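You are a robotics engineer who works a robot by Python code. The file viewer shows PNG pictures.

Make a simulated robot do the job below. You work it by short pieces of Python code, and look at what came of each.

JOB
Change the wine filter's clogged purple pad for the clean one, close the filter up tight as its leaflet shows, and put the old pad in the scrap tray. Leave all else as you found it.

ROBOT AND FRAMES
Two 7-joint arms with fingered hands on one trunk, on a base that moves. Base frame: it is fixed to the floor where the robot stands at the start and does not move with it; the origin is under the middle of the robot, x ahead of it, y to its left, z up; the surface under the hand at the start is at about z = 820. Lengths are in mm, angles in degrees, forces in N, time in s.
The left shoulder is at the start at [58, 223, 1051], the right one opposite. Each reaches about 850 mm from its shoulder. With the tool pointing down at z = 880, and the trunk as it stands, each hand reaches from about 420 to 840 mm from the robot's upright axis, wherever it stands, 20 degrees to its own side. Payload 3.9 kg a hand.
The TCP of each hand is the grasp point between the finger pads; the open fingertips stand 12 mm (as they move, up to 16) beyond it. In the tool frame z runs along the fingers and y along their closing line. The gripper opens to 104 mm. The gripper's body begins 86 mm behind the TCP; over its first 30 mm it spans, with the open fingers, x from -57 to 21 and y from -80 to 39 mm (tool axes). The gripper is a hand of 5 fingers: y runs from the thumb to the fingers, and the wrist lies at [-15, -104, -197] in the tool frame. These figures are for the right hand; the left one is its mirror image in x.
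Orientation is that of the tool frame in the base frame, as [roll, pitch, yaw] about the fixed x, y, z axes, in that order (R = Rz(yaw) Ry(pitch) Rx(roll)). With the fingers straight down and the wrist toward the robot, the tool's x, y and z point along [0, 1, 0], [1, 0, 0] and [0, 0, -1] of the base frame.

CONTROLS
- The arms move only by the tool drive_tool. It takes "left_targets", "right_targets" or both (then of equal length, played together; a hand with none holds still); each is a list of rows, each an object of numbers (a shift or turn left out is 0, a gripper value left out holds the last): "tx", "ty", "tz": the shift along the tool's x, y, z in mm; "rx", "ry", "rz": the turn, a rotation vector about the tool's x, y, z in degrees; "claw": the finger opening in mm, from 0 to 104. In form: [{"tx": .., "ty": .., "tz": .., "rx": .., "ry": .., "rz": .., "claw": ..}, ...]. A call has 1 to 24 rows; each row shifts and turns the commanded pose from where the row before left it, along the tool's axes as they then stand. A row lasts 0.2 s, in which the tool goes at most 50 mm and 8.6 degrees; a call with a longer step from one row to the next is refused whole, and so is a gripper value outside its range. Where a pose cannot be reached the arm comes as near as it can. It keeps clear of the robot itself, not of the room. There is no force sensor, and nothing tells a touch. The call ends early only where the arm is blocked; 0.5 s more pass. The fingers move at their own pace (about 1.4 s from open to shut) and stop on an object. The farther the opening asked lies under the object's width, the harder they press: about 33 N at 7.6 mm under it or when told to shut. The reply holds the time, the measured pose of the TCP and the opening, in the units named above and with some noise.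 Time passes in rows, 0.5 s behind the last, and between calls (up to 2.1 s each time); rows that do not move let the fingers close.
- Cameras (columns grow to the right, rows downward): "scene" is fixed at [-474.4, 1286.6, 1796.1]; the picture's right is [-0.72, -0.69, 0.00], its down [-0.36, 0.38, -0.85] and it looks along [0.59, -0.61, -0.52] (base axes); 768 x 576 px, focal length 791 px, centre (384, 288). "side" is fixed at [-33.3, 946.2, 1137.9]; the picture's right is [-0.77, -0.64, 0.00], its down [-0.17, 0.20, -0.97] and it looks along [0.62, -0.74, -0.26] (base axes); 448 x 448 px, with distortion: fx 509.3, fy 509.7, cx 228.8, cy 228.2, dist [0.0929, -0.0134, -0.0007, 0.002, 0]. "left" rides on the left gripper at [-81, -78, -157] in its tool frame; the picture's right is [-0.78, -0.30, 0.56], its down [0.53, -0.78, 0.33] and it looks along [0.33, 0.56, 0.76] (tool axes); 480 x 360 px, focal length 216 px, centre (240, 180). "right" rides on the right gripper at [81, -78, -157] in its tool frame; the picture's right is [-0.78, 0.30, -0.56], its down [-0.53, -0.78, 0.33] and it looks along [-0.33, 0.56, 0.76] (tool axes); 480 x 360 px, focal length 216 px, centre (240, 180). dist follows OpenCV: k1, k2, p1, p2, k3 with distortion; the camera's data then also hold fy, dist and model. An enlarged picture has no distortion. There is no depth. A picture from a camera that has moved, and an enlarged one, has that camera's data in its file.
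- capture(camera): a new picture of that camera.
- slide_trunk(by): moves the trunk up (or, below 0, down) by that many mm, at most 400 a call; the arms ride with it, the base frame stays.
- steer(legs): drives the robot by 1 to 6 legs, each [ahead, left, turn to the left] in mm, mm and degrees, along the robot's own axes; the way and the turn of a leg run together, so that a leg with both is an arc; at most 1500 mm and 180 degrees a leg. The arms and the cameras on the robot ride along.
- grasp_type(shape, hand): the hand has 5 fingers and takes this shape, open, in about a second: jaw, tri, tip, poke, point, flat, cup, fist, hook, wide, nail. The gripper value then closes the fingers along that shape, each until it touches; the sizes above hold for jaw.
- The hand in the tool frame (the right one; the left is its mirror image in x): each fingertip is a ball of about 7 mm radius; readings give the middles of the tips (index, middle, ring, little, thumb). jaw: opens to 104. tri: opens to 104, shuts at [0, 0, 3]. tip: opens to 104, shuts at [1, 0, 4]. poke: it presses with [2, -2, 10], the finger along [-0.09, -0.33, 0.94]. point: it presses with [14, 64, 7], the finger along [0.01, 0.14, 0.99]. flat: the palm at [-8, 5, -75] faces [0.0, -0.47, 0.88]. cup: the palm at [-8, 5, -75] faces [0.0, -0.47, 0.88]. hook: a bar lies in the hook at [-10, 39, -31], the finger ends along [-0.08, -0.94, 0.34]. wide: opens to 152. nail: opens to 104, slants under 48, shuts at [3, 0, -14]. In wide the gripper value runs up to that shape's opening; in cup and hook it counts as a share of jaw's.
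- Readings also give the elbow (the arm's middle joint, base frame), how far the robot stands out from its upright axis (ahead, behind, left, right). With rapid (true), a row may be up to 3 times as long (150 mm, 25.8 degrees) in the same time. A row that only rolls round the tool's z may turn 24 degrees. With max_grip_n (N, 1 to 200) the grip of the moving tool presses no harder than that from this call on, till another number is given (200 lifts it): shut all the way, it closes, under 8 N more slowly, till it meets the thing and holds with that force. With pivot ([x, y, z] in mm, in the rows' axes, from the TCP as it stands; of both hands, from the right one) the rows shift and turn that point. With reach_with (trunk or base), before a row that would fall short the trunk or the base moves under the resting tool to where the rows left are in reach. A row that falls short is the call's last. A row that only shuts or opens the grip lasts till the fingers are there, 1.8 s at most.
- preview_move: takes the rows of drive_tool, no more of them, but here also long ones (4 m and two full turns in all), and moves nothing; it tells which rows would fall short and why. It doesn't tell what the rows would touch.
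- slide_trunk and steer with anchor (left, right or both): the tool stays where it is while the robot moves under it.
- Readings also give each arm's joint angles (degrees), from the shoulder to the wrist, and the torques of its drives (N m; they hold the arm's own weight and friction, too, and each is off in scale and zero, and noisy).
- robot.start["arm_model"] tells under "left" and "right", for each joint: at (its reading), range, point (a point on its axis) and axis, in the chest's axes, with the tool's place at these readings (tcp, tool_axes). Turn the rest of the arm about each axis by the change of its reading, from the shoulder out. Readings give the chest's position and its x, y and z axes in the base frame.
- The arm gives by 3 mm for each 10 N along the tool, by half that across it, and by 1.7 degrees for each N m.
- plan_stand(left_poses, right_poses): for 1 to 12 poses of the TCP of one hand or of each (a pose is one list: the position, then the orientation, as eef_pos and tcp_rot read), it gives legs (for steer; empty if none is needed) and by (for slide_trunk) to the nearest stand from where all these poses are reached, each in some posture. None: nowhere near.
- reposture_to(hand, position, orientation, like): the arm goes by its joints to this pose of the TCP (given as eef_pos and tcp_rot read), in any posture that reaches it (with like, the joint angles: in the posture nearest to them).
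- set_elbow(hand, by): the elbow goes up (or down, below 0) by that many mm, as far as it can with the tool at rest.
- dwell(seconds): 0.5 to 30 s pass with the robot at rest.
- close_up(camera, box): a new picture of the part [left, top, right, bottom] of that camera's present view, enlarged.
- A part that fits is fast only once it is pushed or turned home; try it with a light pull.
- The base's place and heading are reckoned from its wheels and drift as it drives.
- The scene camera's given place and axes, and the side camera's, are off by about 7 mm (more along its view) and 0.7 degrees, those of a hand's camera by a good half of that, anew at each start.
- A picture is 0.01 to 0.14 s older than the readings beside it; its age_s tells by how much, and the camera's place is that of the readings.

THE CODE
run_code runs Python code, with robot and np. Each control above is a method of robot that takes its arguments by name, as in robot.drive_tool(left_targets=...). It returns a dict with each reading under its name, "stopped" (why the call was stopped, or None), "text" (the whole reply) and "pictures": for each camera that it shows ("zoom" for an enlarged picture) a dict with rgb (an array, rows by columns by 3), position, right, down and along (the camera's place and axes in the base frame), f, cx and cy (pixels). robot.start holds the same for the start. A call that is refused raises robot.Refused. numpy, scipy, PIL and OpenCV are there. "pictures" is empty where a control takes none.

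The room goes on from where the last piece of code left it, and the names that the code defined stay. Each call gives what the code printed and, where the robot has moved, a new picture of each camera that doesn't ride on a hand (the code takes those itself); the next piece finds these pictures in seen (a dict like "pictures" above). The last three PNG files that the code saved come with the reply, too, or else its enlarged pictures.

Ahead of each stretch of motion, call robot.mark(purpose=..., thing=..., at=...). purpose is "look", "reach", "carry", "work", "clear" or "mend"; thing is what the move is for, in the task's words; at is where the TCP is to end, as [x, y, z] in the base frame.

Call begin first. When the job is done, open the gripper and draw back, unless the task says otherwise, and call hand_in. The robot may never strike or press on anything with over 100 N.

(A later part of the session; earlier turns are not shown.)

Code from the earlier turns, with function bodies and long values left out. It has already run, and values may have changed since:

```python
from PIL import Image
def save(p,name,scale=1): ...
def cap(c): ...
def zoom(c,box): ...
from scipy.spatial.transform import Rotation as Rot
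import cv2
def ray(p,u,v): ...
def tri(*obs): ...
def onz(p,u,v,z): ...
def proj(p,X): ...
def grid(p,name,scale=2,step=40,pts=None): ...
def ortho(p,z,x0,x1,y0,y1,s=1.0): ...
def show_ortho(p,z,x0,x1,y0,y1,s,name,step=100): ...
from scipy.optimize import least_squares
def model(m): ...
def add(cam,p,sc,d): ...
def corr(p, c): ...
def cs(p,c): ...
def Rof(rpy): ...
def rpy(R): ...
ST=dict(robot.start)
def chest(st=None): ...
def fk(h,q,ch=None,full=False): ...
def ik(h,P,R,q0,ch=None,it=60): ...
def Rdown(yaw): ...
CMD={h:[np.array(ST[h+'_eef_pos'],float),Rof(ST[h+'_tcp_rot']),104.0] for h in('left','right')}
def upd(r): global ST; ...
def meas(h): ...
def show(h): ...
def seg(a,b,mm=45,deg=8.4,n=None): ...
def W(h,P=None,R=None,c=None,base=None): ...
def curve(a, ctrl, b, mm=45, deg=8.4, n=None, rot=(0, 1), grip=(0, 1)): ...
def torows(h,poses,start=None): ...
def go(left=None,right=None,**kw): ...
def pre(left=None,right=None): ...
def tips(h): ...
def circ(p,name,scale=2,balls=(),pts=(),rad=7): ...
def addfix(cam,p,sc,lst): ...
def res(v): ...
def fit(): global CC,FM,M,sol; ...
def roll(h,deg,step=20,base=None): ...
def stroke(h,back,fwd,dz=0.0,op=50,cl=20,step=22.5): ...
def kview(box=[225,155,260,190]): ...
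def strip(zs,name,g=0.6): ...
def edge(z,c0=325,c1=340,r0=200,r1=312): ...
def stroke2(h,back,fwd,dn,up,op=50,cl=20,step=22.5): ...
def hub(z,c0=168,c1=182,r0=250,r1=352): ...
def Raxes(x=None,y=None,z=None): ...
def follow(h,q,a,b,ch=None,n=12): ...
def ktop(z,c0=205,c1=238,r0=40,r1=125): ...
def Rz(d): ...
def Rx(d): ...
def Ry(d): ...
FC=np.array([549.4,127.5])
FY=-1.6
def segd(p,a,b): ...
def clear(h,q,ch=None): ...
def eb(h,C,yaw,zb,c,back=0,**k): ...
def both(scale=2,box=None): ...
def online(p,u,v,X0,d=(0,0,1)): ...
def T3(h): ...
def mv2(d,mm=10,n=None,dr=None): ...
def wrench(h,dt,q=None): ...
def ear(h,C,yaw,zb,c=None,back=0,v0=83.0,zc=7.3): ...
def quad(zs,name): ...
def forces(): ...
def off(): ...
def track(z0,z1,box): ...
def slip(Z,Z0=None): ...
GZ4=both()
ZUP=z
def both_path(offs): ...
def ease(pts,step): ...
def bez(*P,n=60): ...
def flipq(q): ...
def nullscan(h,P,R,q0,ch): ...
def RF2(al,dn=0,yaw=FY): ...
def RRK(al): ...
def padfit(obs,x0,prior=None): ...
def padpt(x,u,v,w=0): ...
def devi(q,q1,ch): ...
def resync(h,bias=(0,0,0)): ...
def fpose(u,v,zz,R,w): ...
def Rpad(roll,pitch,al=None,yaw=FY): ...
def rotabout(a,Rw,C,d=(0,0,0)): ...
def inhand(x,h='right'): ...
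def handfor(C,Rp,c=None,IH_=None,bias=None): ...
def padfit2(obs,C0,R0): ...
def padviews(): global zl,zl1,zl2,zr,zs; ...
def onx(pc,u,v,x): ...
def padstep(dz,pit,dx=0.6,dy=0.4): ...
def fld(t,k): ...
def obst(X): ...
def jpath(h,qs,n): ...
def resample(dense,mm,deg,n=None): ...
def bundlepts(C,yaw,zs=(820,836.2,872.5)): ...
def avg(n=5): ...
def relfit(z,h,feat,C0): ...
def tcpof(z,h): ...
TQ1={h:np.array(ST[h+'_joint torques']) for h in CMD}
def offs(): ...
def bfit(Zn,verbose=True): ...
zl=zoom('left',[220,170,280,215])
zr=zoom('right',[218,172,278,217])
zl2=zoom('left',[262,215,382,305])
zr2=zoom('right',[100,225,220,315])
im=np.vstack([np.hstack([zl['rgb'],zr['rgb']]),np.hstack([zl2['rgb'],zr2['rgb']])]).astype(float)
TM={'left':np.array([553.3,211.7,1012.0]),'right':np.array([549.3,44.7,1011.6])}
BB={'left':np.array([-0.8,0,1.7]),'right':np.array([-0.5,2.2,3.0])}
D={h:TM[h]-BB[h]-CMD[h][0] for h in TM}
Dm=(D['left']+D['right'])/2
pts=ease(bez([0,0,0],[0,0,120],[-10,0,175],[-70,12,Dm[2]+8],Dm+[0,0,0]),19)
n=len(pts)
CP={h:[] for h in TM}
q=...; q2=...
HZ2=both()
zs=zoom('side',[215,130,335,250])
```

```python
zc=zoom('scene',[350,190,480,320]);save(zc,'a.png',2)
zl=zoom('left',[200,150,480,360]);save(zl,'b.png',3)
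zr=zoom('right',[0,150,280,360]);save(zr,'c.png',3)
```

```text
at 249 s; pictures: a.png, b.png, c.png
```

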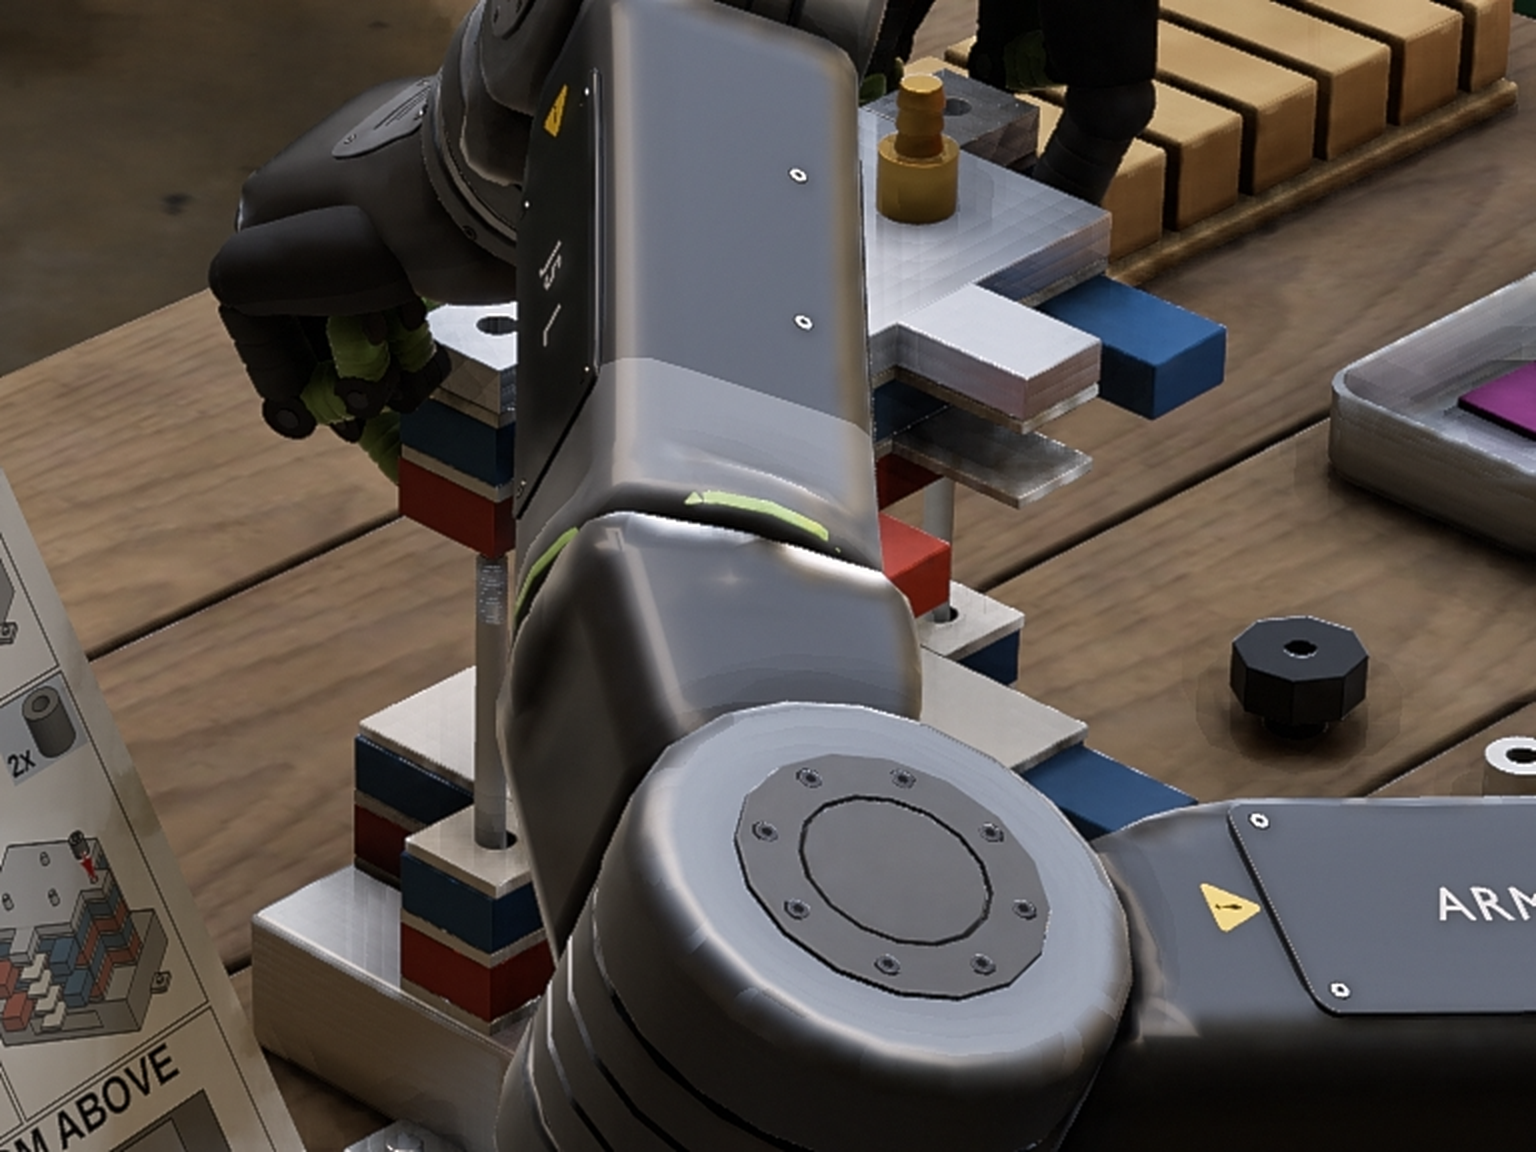

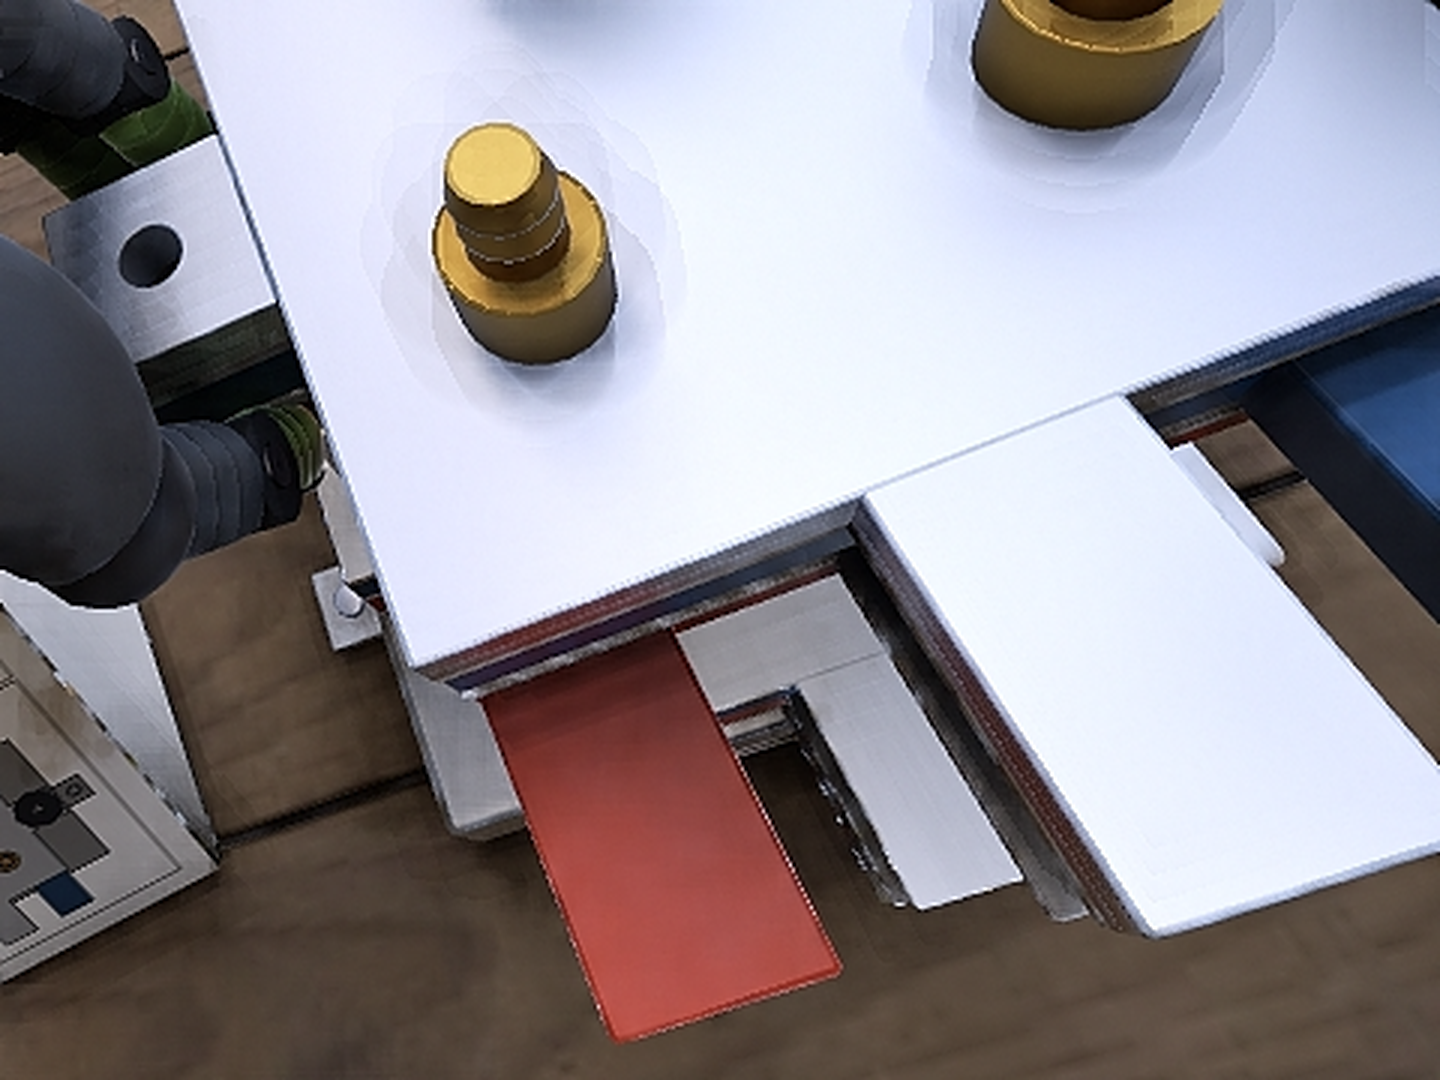

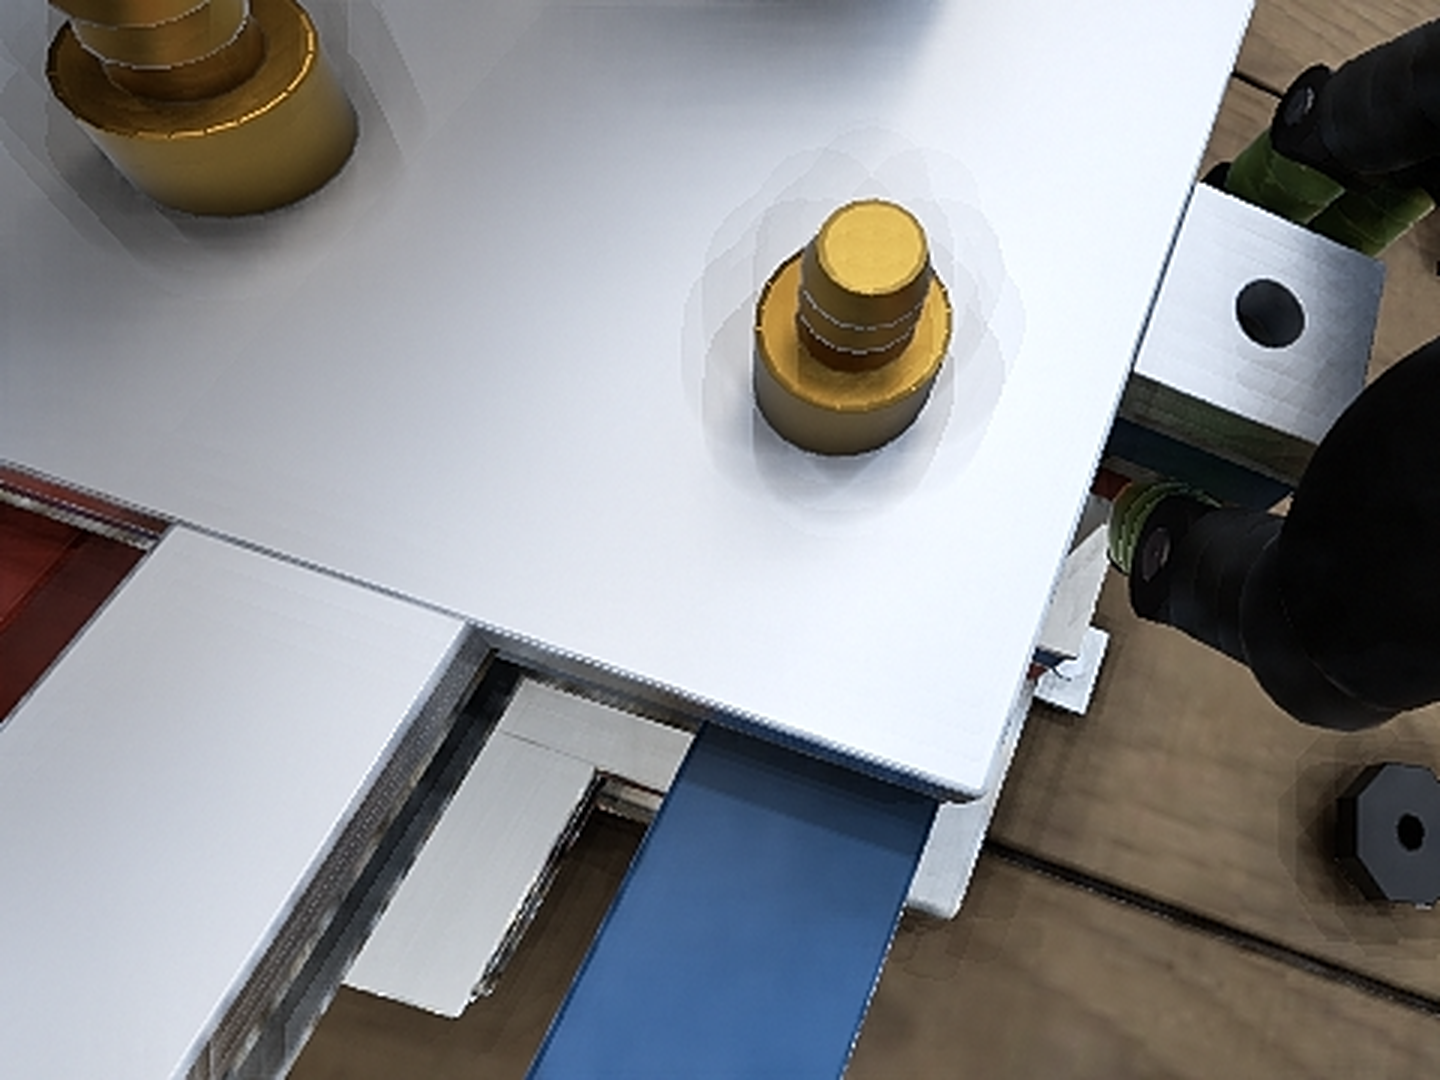

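```python
T=52.4
OB=[(cs(zs,'side'),2.5,
 [((15.5,97.2,0),(145,378)),((-15.5,97.2,0),(269,395)),((15.5,97.2,16.1),(146,299)),((-15.5,97.2,16.1),(272,315)),((-65.3,65.3,0),(580,402)),((-65.3,65.3,16.1),(583,322)),((-105.2,63,0),(762,428)),((-105.2,63,16.1),(764,346)),((-105.2,36,16.1),(841,329)),((-105.2,36,0),(839,408)),((65.3,65.3,0),(62,330)),((0,81.7,T),(265,113)),((-65.3,65.3,T),(593,137))],
 [((15.5,97.2,879.6),(143,945)),((-15.5,97.2,879.6),(264,970)),((15.5,97.2,899.6),(145,851)),((-15.5,97.2,899.6),(264,875)),((-65.3,65.3,899.6),(564,887)),((-105.2,63,879.6),(734,1019)),((-105.2,63,863.6),(731,1095)),((-105.2,36,879.6),(812,993)),((65.3,65.3,899.6),(70,787)),((-105.2,-36,899.6),(1017,824)),((-105.2,-63,899.6),(1083,805)),((0,81.7,983.5),(257,436))],
 [((-15.5,97.2,903.7),(270,858)),((15.5,97.2,903.7),(151,833)),((-105.2,13.5,903.7),(890,851)),((-105.2,-13.5,903.7),(962,829)),((-65.3,-65.3,903.7),(929,755)),((-15.5,-97.2,903.7),(819,700)),((65.3,-65.3,903.7),(453,671)),((-65.3,65.3,903.7),(573,869))]),
 (cs(zc,'scene'),2,
 [((15.5,97.2,0),(399,512)),((-15.5,97.2,0),(497,560)),((15.5,97.2,16.1),(400,458)),((-15.5,97.2,16.1),(498,502)),((0,81.7,T),(500,325)),((0,-81.7,T),(951,106)),((-65.3,-65.3,T),(1111,213)),((-105.2,13.5,T),(1029,380)),((-105.2,-13.5,T),(1101,342)),((-65.3,-13.5,T),(975,284)),((-65.3,13.5,T),(900,323)),((-105.2,-36,36.2),(1155,366)),((-105.2,-63,36.2),(1226,328)),((-105.2,36,16.1),(949,544)),((-15.5,-97.2,T),(1039,110))],
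 [((15.5,97.2,899.6),(402,856)),((-15.5,97.2,899.6),(493,900)),((15.5,97.2,879.6),(401,925)),((-15.5,97.2,879.6),(492,968)),((65.3,65.3,899.6),(356,737)),((-15.5,-97.2,899.6),(1018,630))],
 [((-15.5,97.2,903.7),(497,884)),((-15.5,-97.2,903.7),(1023,612)),((-65.3,-65.3,903.7),(1087,724))]),
 (cs(zl,'left'),3,
 [((0,81.7,T),(151,255)),((15.5,65.3,T),(215,134)),((-15.5,65.3,T),(274,301)),((-65.3,65.3,T),(415,667)),((-65.3,13.5,T),(865,496)),((-65.3,-13.5,T),(1124,394)),((-105.2,13.5,T),(1153,932)),((-105.2,63,16.1),(618,1040)),((-105.2,36,16.1),(839,968))],[],
 [((-65.3,13.5,903.7),(799,686)),((-105.2,13.5,903.7),(920,908)),((-105.2,-13.5,903.7),(1022,877)),((-15.5,97.2,903.7),(349,582))]),
 (cs(zr,'right'),3,
 [((0,-81.7,T),(1270,313)),((15.5,-65.3,T),(1200,184)),((-15.5,-65.3,T),(1136,371)),((-65.3,-65.3,T),(980,794)),((-65.3,-13.5,T),(468,624)),((-65.3,13.5,T),(178,527)),((15.5,-97.2,T),(1383,262))],[],
 [((-65.3,-13.5,903.7),(595,769)),((-105.2,-13.5,903.7),(455,1016)),((-15.5,-97.2,903.7),(1077,655))])]
def jfit(OB,verbose=True):
    F0=np.r_[FC,0]
    def f(x):
        R=Rot.from_euler('xyz',x[3:6],degrees=True).as_matrix();r=[]
        for i,(p,sc,bu,st,pd) in enumerate(OB):
            c=x[9+6*i:15+6*i];Rc=Rot.from_rotvec(np.radians(c[3:])).as_matrix();O=np.array([549,127,950.]) if i<2 else p['position']
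            def res(X,uv):
                X=O+Rc@(X-O)+c[:3];return list((proj(p,X)-np.array(uv)/sc)*((X-p['position'])@p['along'])/p['f']/0.35)
            for X,uv in bu: r+=res(F0+Rz(FY)@(x[:3]+R@np.array(X)),uv)
            for X,uv in st: r+=res(F0+Rz(FY)@np.array(X),uv)
            for X,uv in pd: r+=res(F0+Rz(FY)@(np.array([x[6],x[7],0])+Rz(x[8])@np.array(X)),uv)
            r+=list(c[:3]/2.0)+list(c[3:]/(0.2 if i<2 else 0.5))
        r+=list(x[6:9]/[1.5,1.5,.7])
        return np.array(r)
    x0=np.zeros(9+6*len(OB));x0[2]=996
    s=least_squares(f,x0);x=s.x;cov=np.linalg.inv(s.jac.T@s.jac)
    R=Rot.from_euler('xyz',x[3:6],degrees=True).as_matrix()
    print('rms',(np.std(s.fun)*.35).round(2),'pose',x[:6],'sd',np.sqrt(np.diag(cov))[:6],'pad',x[6:9])
    print('bottom holes - rods: L',x[:3]+R@[0,81.7,0]-[0,81.7,983.5],'R',x[:3]+R@[0,-81.7,0]-[0,-81.7,983.5])
    if verbose: print(x[9:].reshape(-1,6))
    return x
xb=jfit(OB);jfit(OB[:2],False);
```

```text
rms 0.7 pose [  0.97   0.89 996.16  -0.34  -1.36   1.4 ] sd [0.34 0.37 0.23 0.11 0.1  0.12] pad [-0.8  -0.93  0.08]
bottom holes - rods: L [-1.02  0.87 12.18] R [ 2.96  0.92 13.15]
[[ 0.87 -0.5  -0.76  0.18  0.2  -0.14]
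 [ 1.3  -1.39 -1.69  0.1  -0.28  0.04]
 [-0.91  1.13 -3.7   0.61 -0.67 -0.42]
 [-1.75 -0.19 -2.88  0.11 -0.35  0.15]]
rms 0.44 pose [  0.48   1.09 996.11  -0.39  -1.28   1.21] sd [0.57 0.62 0.33 0.13 0.11 0.14] pad [-0.6  -1.02  0.19]
bottom holes - rods: L [-1.24  1.07 12.06] R [ 2.2   1.11 13.16]
at 249 s; pictures: none, as the robot has not moved
```

```python
def jfit2(OB,verbose=True):
    F0=np.r_[FC,0];N0=16
    def f(x,pr=False):
        R=Rot.from_euler('xyz',x[3:6],degrees=True).as_matrix();r=[]
        for i,(p,sc,bu,st,pd) in enumerate(OB):
            c=x[N0+6*i:N0+6+6*i];Rc=Rot.from_rotvec(np.radians(c[3:])).as_matrix();O=np.array([549,127,950.]) if p['f']>1500 else p['position']
            def res(X,uv,tag):
                X=O+Rc@(X-O)+c[:3];e=(proj(p,X)-np.array(uv)/sc)*((X-p['position'])@p['along'])/p['f']
                if pr and abs(e).max()>0.8: print(i,tag,e.round(1))
                return list(e/0.35)
            def mod(X):
                X=np.array(X,float)
                if X[0]<-100: X[0]-=x[13]
                if abs(X[1])==63: X[1]+=np.sign(X[1])*x[14]
                if abs(X[1])==36: X[1]+=np.sign(X[1])*x[15]
                return X
            for X0,uv in bu:
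                X=mod(X0)
                if X[2]>50: X=Rz(x[11])@X+[x[9],x[10],x[12]]
                r+=res(F0+Rz(FY)@(x[:3]+R@X),uv,('b',X0))
            for X,uv in st: r+=res(F0+Rz(FY)@mod(X),uv,('s',X))
            for X,uv in pd: r+=res(F0+Rz(FY)@(np.array([x[6],x[7],0])+Rz(x[8])@mod(X)),uv,('p',X))
            r+=list(c[:3]/2.0)+list(c[3:]/(0.2 if p['f']>1500 else 0.5))
        r+=list(x[6:16]/[1.5,1.5,.7,1,1,.5,1,.5,1,1])
        return np.array(r)
    x0=np.zeros(N0+6*len(OB));x0[2]=996
    s=least_squares(f,x0);x=s.x;cov=np.linalg.inv(s.jac.T@s.jac)
    R=Rot.from_euler('xyz',x[3:6],degrees=True).as_matrix()
    print('rms',(np.std(s.fun)*.35).round(2),'pose',x[:6],'sd',np.sqrt(np.diag(cov))[:6],'pad',x[6:9],'top',x[9:13],'tabs',x[13:16])
    print('bottom holes - rods: L',x[:3]+R@[0,81.7,0]-[0,81.7,983.5],'R',x[:3]+R@[0,-81.7,0]-[0,-81.7,983.5])
    if verbose: print(x[N0:].reshape(-1,6));f(x,True)
    return x
xb=jfit2(OB)
```

```text
rms 0.64 pose [  1.21   1.1  996.42  -0.52  -1.28   1.52] sd [0.37 0.4  0.25 0.12 0.11 0.17] pad [-0.74 -0.91  0.07] top [-1.25  0.15 -0.01 -0.58] tabs [-0.27  0.04  0.55]
bottom holes - rods: L [-0.94  1.07 12.18] R [ 3.36  1.13 13.66]
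[[ 0.19  0.28 -0.51  0.17  0.15 -0.11]
 [ 0.91 -0.91 -1.27  0.13 -0.24  0.07]
 [ 0.48  0.35 -2.27  0.79 -0.31 -0.44]
 [-0.15 -0.99 -2.21  0.26  0.01  0.13]]
0 ('s', (-105.2, 63, 863.6)) [0.3 1. ]
2 ('b', (15.5, 65.3, 52.4)) [ 1.1 -0.1]
2 ('b', (-15.5, 65.3, 52.4)) [ 1.1 -0.3]
2 ('p', (-65.3, 13.5, 903.7)) [-2.1  0. ]
2 ('p', (-105.2, 13.5, 903.7)) [-2.5  0.5]
2 ('p', (-105.2, -13.5, 903.7)) [ 6.  -1.7]
2 ('p', (-15.5, 97.2, 903.7)) [-1.8  0.3]
3 ('b', (15.5, -65.3, 52.4)) [-1.  -0.6]
at 249 s; pictures: none, as the robot has not moved
```

```python
OB[2][4].pop(2)
xb=jfit2(OB)
```

```text
rms 0.34 pose [  1.05   0.98 996.29  -0.6   -1.31   1.35] sd [0.37 0.4  0.25 0.12 0.11 0.17] pad [-0.71 -0.82  0.21] top [-1.15 -0.01  0.05 -0.85] tabs [-0.35  0.01  0.61]
bottom holes - rods: L [-0.85  0.95 11.94] R [ 2.95  1.   13.64]
[[-0.55  1.22 -0.21  0.22  0.18 -0.13]
 [ 0.54 -0.42 -0.85  0.18 -0.13  0.11]
 [ 0.73  2.43 -0.7  -0.05 -0.17 -0.21]
 [ 0.32 -0.74 -1.77  0.21  0.14  0.15]]
0 ('b', (-65.3, 65.3, 0)) [-0.3  0.8]
0 ('s', (-105.2, 63, 863.6)) [0.3 0.9]
3 ('b', (15.5, -65.3, 52.4)) [-0.9 -0.6]
at 249 s; pictures: none, as the robot has not moved
```

```python
def mvb(dl,dr,n,pit=0,fr=None):
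    P={}
    for h,d in(('left',dl),('right',dr)):
        d=Rz(FY)@np.array(d,float);P[h]=[]
        for k in range(1,n+1):
            f=k/n;g=min(1,f*1.5)
            P[h].append([CMD[h][0]+d*[g,g,f],Ry(pit*g)@CMD[h][1],CMD[h][2]])
    return go(**P)
m0={h:meas(h)[0] for h in CMD}
mvb([1.6,-1.15,-7.0],[-2.3,-1.15,-9.0],3,1.3)
print({h:(meas(h)[0]-m0[h]).round(1) for h in CMD})
zs0,zc0,zl0,zr0=zs,zc,zl,zr
def views():
    global zs,zc,zl,zr
    zs=zoom('side',[215,130,335,250]);zc=zoom('scene',[350,190,480,320]);zl=zoom('left',[200,150,480,360]);zr=zoom('right',[0,150,280,360])
views()
OB0=OB
def retrack(OB0,Z0,Z1,names=('side','scene','left','right'),s=9,rad=22,thr=0.8):
    out=[]
    for (p,sc,bu,st,pd),z0,z1,nm in zip(OB0,Z0,Z1,names):
        a=np.asarray(z0['rgb']).astype(np.float32);b=np.asarray(z1['rgb']).astype(np.float32);L=[]
        for grp in(bu,st,pd):
            g=[]
            for X,(u,v) in grp:
                u0,v0=int(round(u/sc)),int(round(v/sc))
                t=a[max(0,v0-s):v0+s+1,max(0,u0-s):u0+s+1];x0,y0=max(0,u0-s-rad),max(0,v0-s-rad)
                w=b[y0:v0+s+rad+1,x0:u0+s+rad+1]
                r=cv2.matchTemplate(w,t,cv2.TM_CCOEFF_NORMED);j,i=np.unravel_index(r.argmax(),r.shape)
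                if r.max()<thr or not(0<i<r.shape[1]-1 and 0<j<r.shape[0]-1): continue
                sp=lambda l,c,rr:0.5*(l-rr)/(l-2*c+rr)
                du=x0+i+sp(*r[j,i-1:i+2])-max(0,u0-s);dv=y0+j+sp(*r[j-1:j+2,i])-max(0,v0-s)
                g.append((X,(u+du*sc,v+dv*sc)))
            L.append(g)
        out.append((cs(z1,nm),sc,*L));print(nm,[len(g) for g in L],end='; ')
    return out
OB1=retrack(OB0,(zs0,zc0,zl0,zr0),(zs,zc,zl,zr))
xb=jfit2(OB1)
save(zs,'b.png',2.5);bfit(both())
```

```text
left t 250.0 pos [ 552.9  210.9 1005.3] rpy [176.7, 15.1, 89.4] err [-2.77  0.39  2.  ] [-0.05 -0.17  0.53] w 24.1 q [126.4, 66.4, -96.7, 111.8, 85.7, -65.2, 53.6]
right t 250.0 pos [ 548.6   43.5 1003.6] rpy [176.9, -14.5, 88.1] err [1.13 2.09 4.  ] [-0.42  0.04  0.42] w 24.6 q [136.9, 10.4, -107.9, 98.3, -97.0, 62.4, -79.3]
{'left': array([ 0.9, -2.2, -5.7]), 'right': array([-2.6, -0.5, -9.6])}
side [11, 11, 8]; scene [10, 6, 3]; left [8, 0, 2]; right [7, 0, 3]; rms 0.37 pose [ -0.62   0.75 988.33   0.36   0.4   -0.15] sd [0.41 0.5  0.3  0.15 0.13 0.23] pad [-0.69 -0.77  0.26] top [-1.17  0.23  0.39 -0.87] tabs [-0.27  0.07  0.42]
bottom holes - rods: L [-0.4   0.74  5.34] R [-0.83  0.75  4.32]
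[[-0.8   1.48 -0.15  0.2   0.12 -0.11]
 [ 0.42 -0.2  -0.7   0.13 -0.11  0.1 ]
 [ 1.15  1.41  0.58  0.18  0.06 -0.3 ]
 [ 0.55 -2.59 -1.48  0.5   0.09  0.15]]
0 ('b', (-105.2, 63, 0)) [-1.2  0.5]
0 ('b', (-105.2, 63, 16.1)) [ 0.9 -0.4]
3 ('b', (15.5, -65.3, 52.4)) [-0.9 -0.8]
3 ('b', (-65.3, -13.5, 52.4)) [0.8 0.3]
3 ('b', (15.5, -97.2, 52.4)) [0.9 0.5]
left 6 in-hand shift [-1.44 -0.26 -1.77] rot [ 0.22 -1.42  0.23] rms 0.19
right 5 in-hand shift [-0.73 -0.01 -2.63] rot [-0.43 -0.41  0.92] rms 1.05
at 250 s; pictures: scene, side, b.png
```

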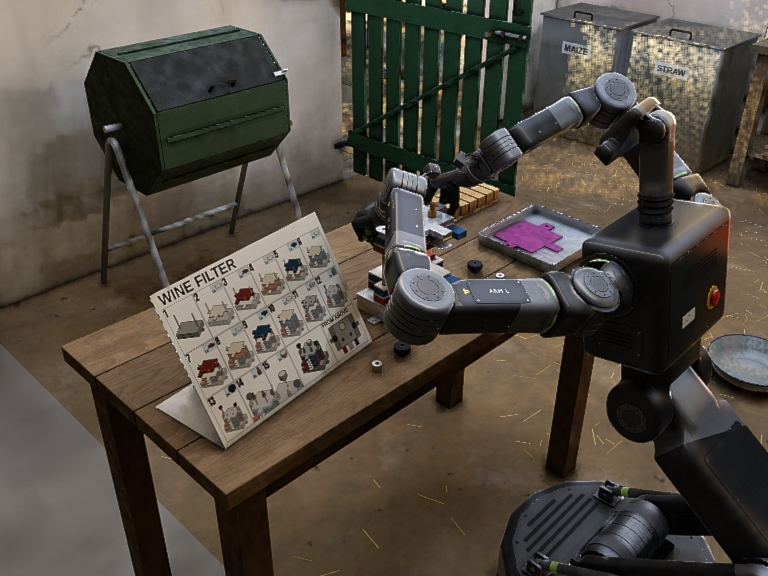

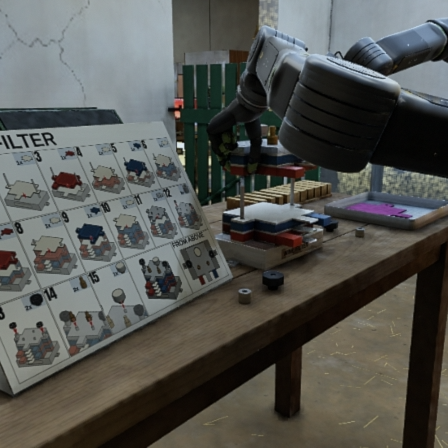

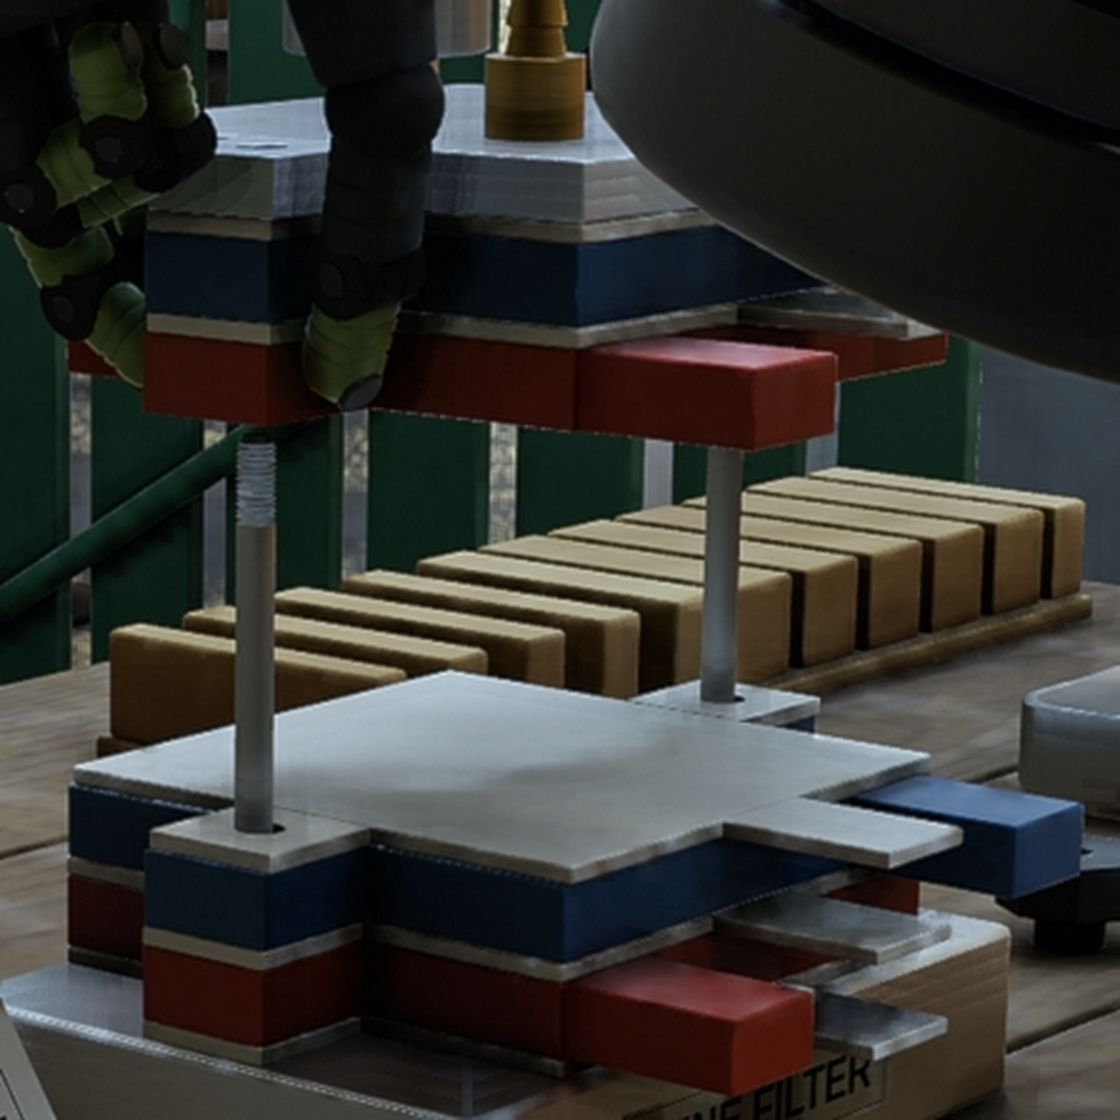

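```python
m0={h:meas(h)[0] for h in CMD}
mvb([0.6,-0.5,-13.5],[1.0,-0.5,-12.8],5,0)
print({h:(meas(h)[0]-m0[h]).round(1) for h in CMD})
print({h:wrench(h,np.array(ST[h+'_joint torques'])-TQ1[h]) for h in CMD})
zs=zoom('side',[215,130,335,250]);save(zs,'b.png',2.5);HZ3=both();bfit(HZ3)
zc=zoom('scene',[350,190,480,320]);save(zc,'a.png',1.5)
```

```text
left t 251.4 pos [552.7 210.2 991.8] rpy [176.6, 15.2, 89.4] err [-3.55  0.21  2.  ] [-0.15 -0.27  0.56] w 24.5 q [125.0, 67.1, -97.1, 112.9, 84.1, -63.9, 54.5]
right t 251.4 pos [548.5  42.5 990.8] rpy [176.9, -14.5, 88.2] err [0.05 1.61 4.  ] [-0.42  0.04  0.52] w 24.6 q [135.8, 10.4, -108.8, 99.1, -98.9, 61.6, -77.9]
{'left': array([ -0.2,  -0.7, -13.5]), 'right': array([ -0.1,  -1. , -12.8])}
{'left': array([ 8.72, -7.85,  5.1 ,  0.93,  1.15,  0.26]), 'right': array([ 0.36, -1.39,  7.47,  0.43,  0.61,  0.46])}
left 6 in-hand shift [-1.38 -0.54 -1.82] rot [ 0.33 -1.5   0.88] rms 0.24
right 5 in-hand shift [-0.68 -0.13 -2.79] rot [-0.24 -0.46  1.46] rms 1.2
at 251 s; pictures: scene, side, b.png, a.png
```

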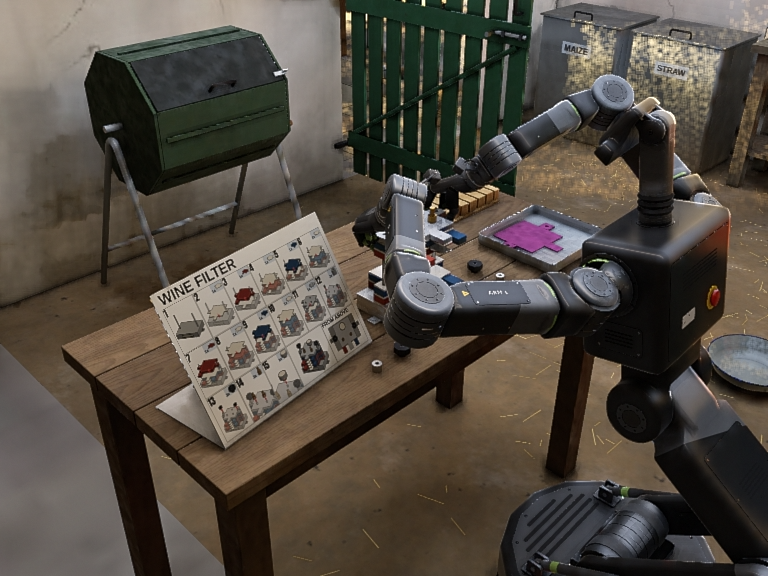

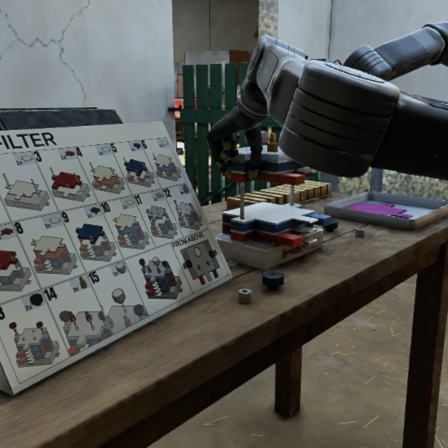

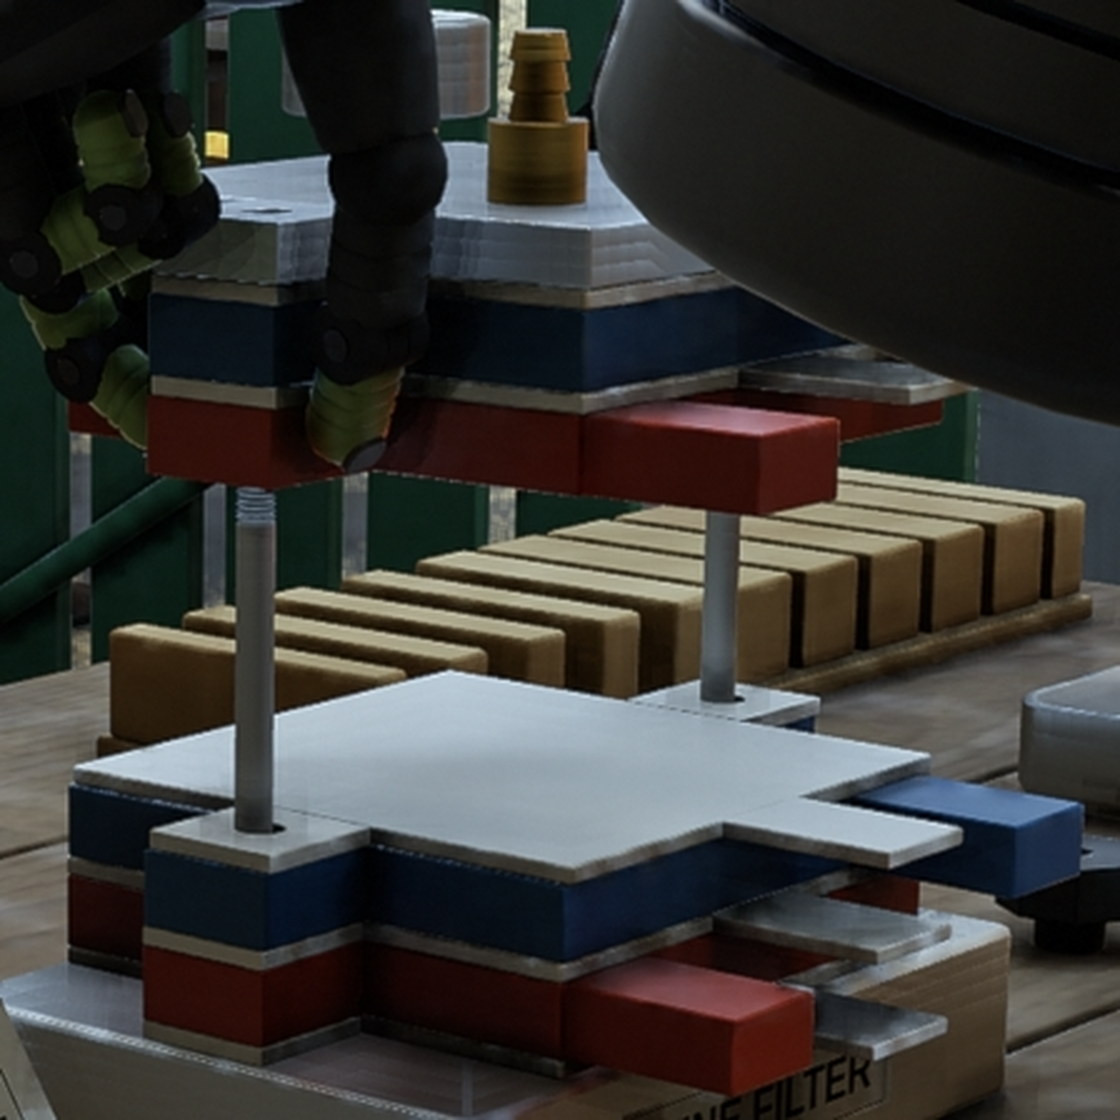

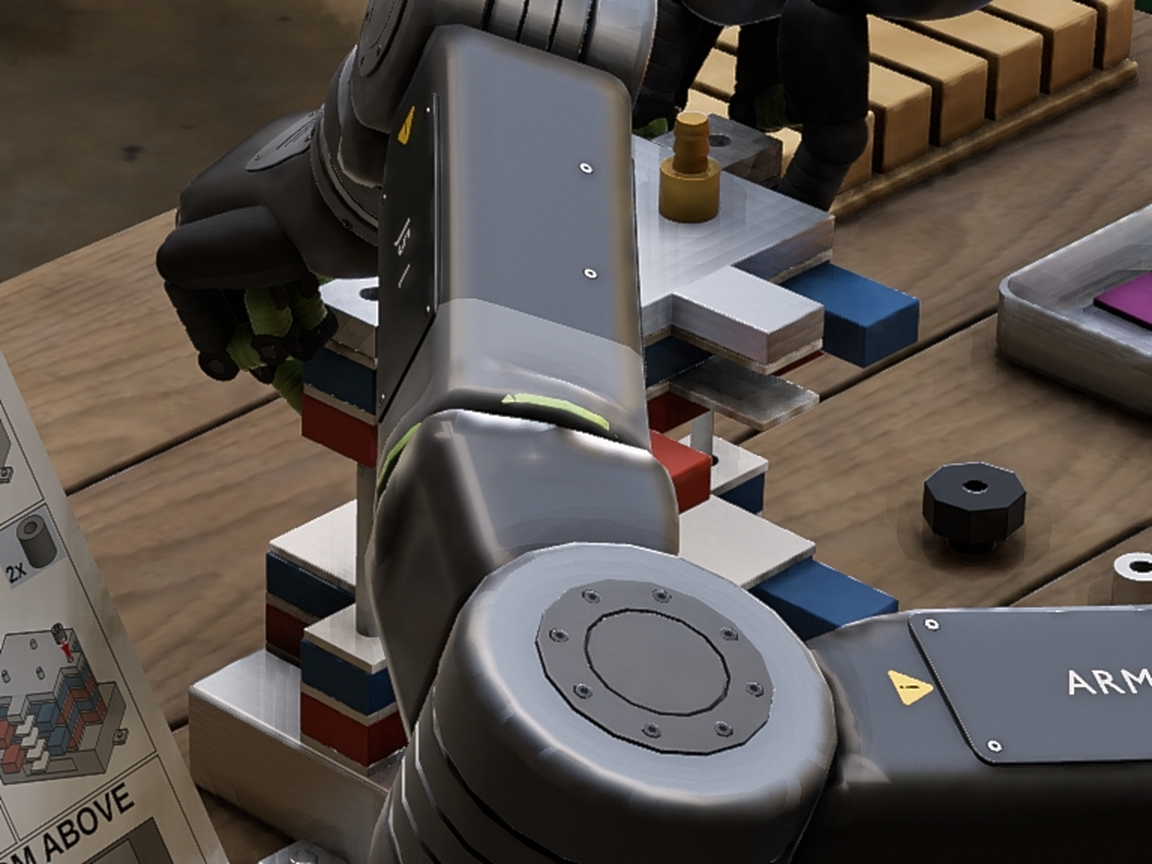

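```python
m0={h:meas(h)[0] for h in CMD}
mvb([1.4,0.2,-25.3],[0.6,0.2,-24.8],6,0)
print({h:(meas(h)[0]-m0[h]).round(1) for h in CMD})
zs=zoom('side',[215,130,335,250]);save(zs,'b.png',2.5);HZ4=both();bfit(HZ4);quad([HZ4],'a.png')
```

```text
left t 253.1 pos [555.3 211.  967. ] rpy [176.8, 15.1, 89.4] err [-2.36  0.85  2.5 ] [-0.05 -0.08  0.5 ] w 25.6 q [124.8, 67.5, -101.0, 114.0, 81.7, -60.4, 55.7]
right t 253.1 pos [548.7  42.6 966.1] rpy [176.9, -14.4, 88.2] err [-0.36  1.53  4.1 ] [-0.52  0.04  0.52] w 24.6 q [134.1, 9.9, -110.3, 100.5, -102.1, 60.7, -74.8]
{'left': array([  2.6,   0.8, -24.8]), 'right': array([  0.2,   0.1, -24.7])}
left 6 in-hand shift [-1.58  0.09 -1.86] rot [ 0.08 -2.47  0.24] rms 0.26
right 4 in-hand shift [ 7.09  0.26 -7.54] rot [ 1.68 -7.47  1.82] rms 1.07
at 253 s; pictures: scene, side, b.png, a.png
```

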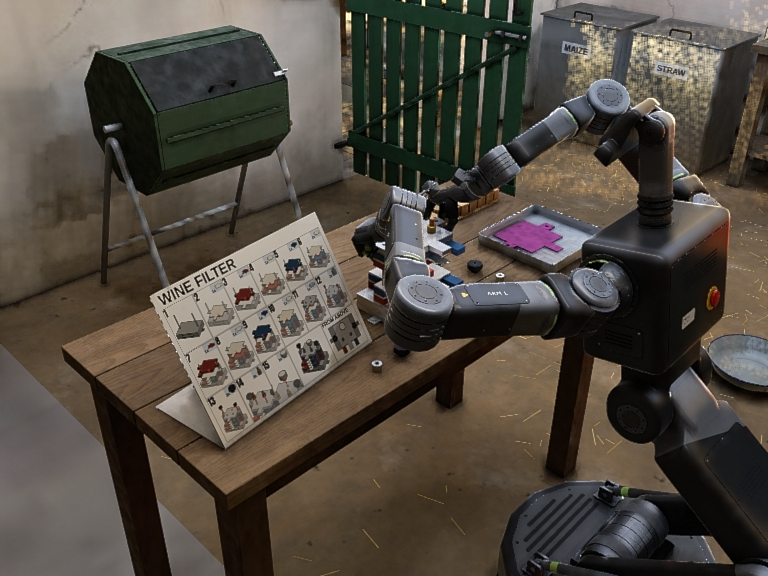

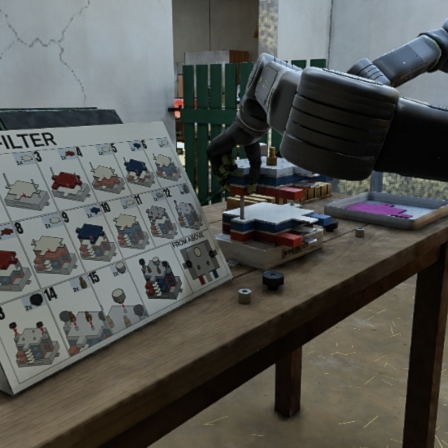

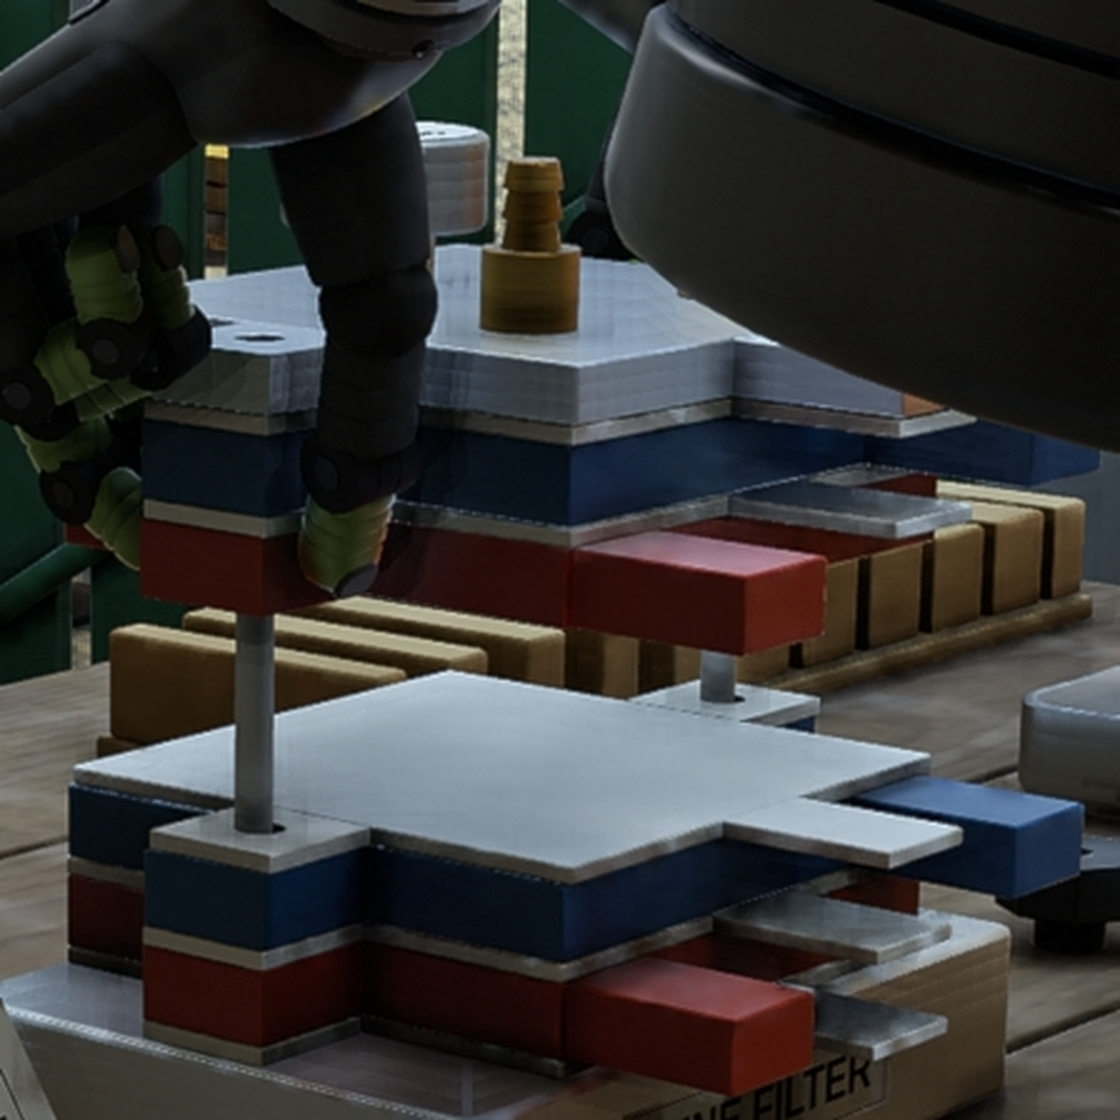

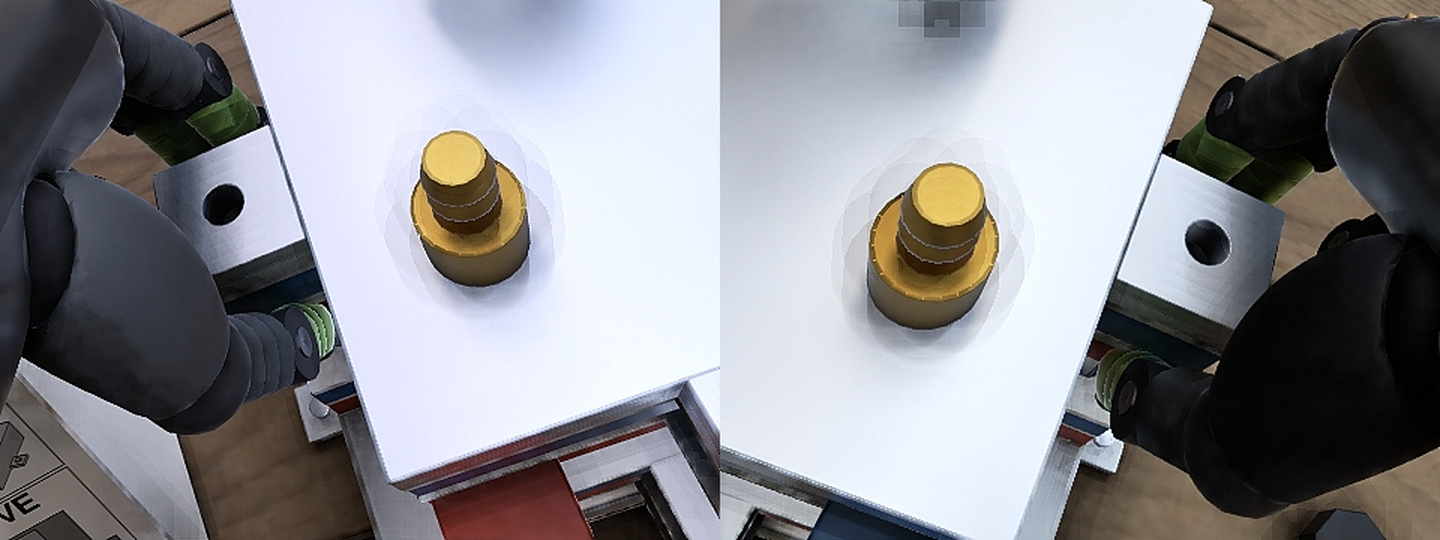

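```python
m0={h:meas(h)[0] for h in CMD}
mvb([-0.3,0,-28.4],[0.3,0,-28],6,0.6)
print({h:(meas(h)[0]-m0[h]).round(1) for h in CMD})
zs=zoom('side',[215,130,335,250]);save(zs,'b.png',2.5);HZ5=both();quad([HZ5],'a.png')
```

```text
left t 255.1 pos [555.3 210.5 937.8] rpy [177.1, 15.2, 89.5] err [-2.06  0.34  1.7 ] [-0.14 -0.39  0.53] w 23.2 q [121.2, 68.3, -102.1, 115.4, 78.0, -57.2, 57.4]
right t 255.1 pos [548.8  42.7 937.2] rpy [177.2, -14.7, 88.2] err [-0.56  1.64  3.2 ] [-0.21 -0.28  0.6 ] w 24.7 q [131.6, 9.4, -112.5, 102.0, -106.1, 59.0, -71.1]
{'left': array([  0. ,  -0.5, -29.2]), 'right': array([  0.1,   0.1, -28.9])}
at 255 s; pictures: scene, side, b.png, a.png
```

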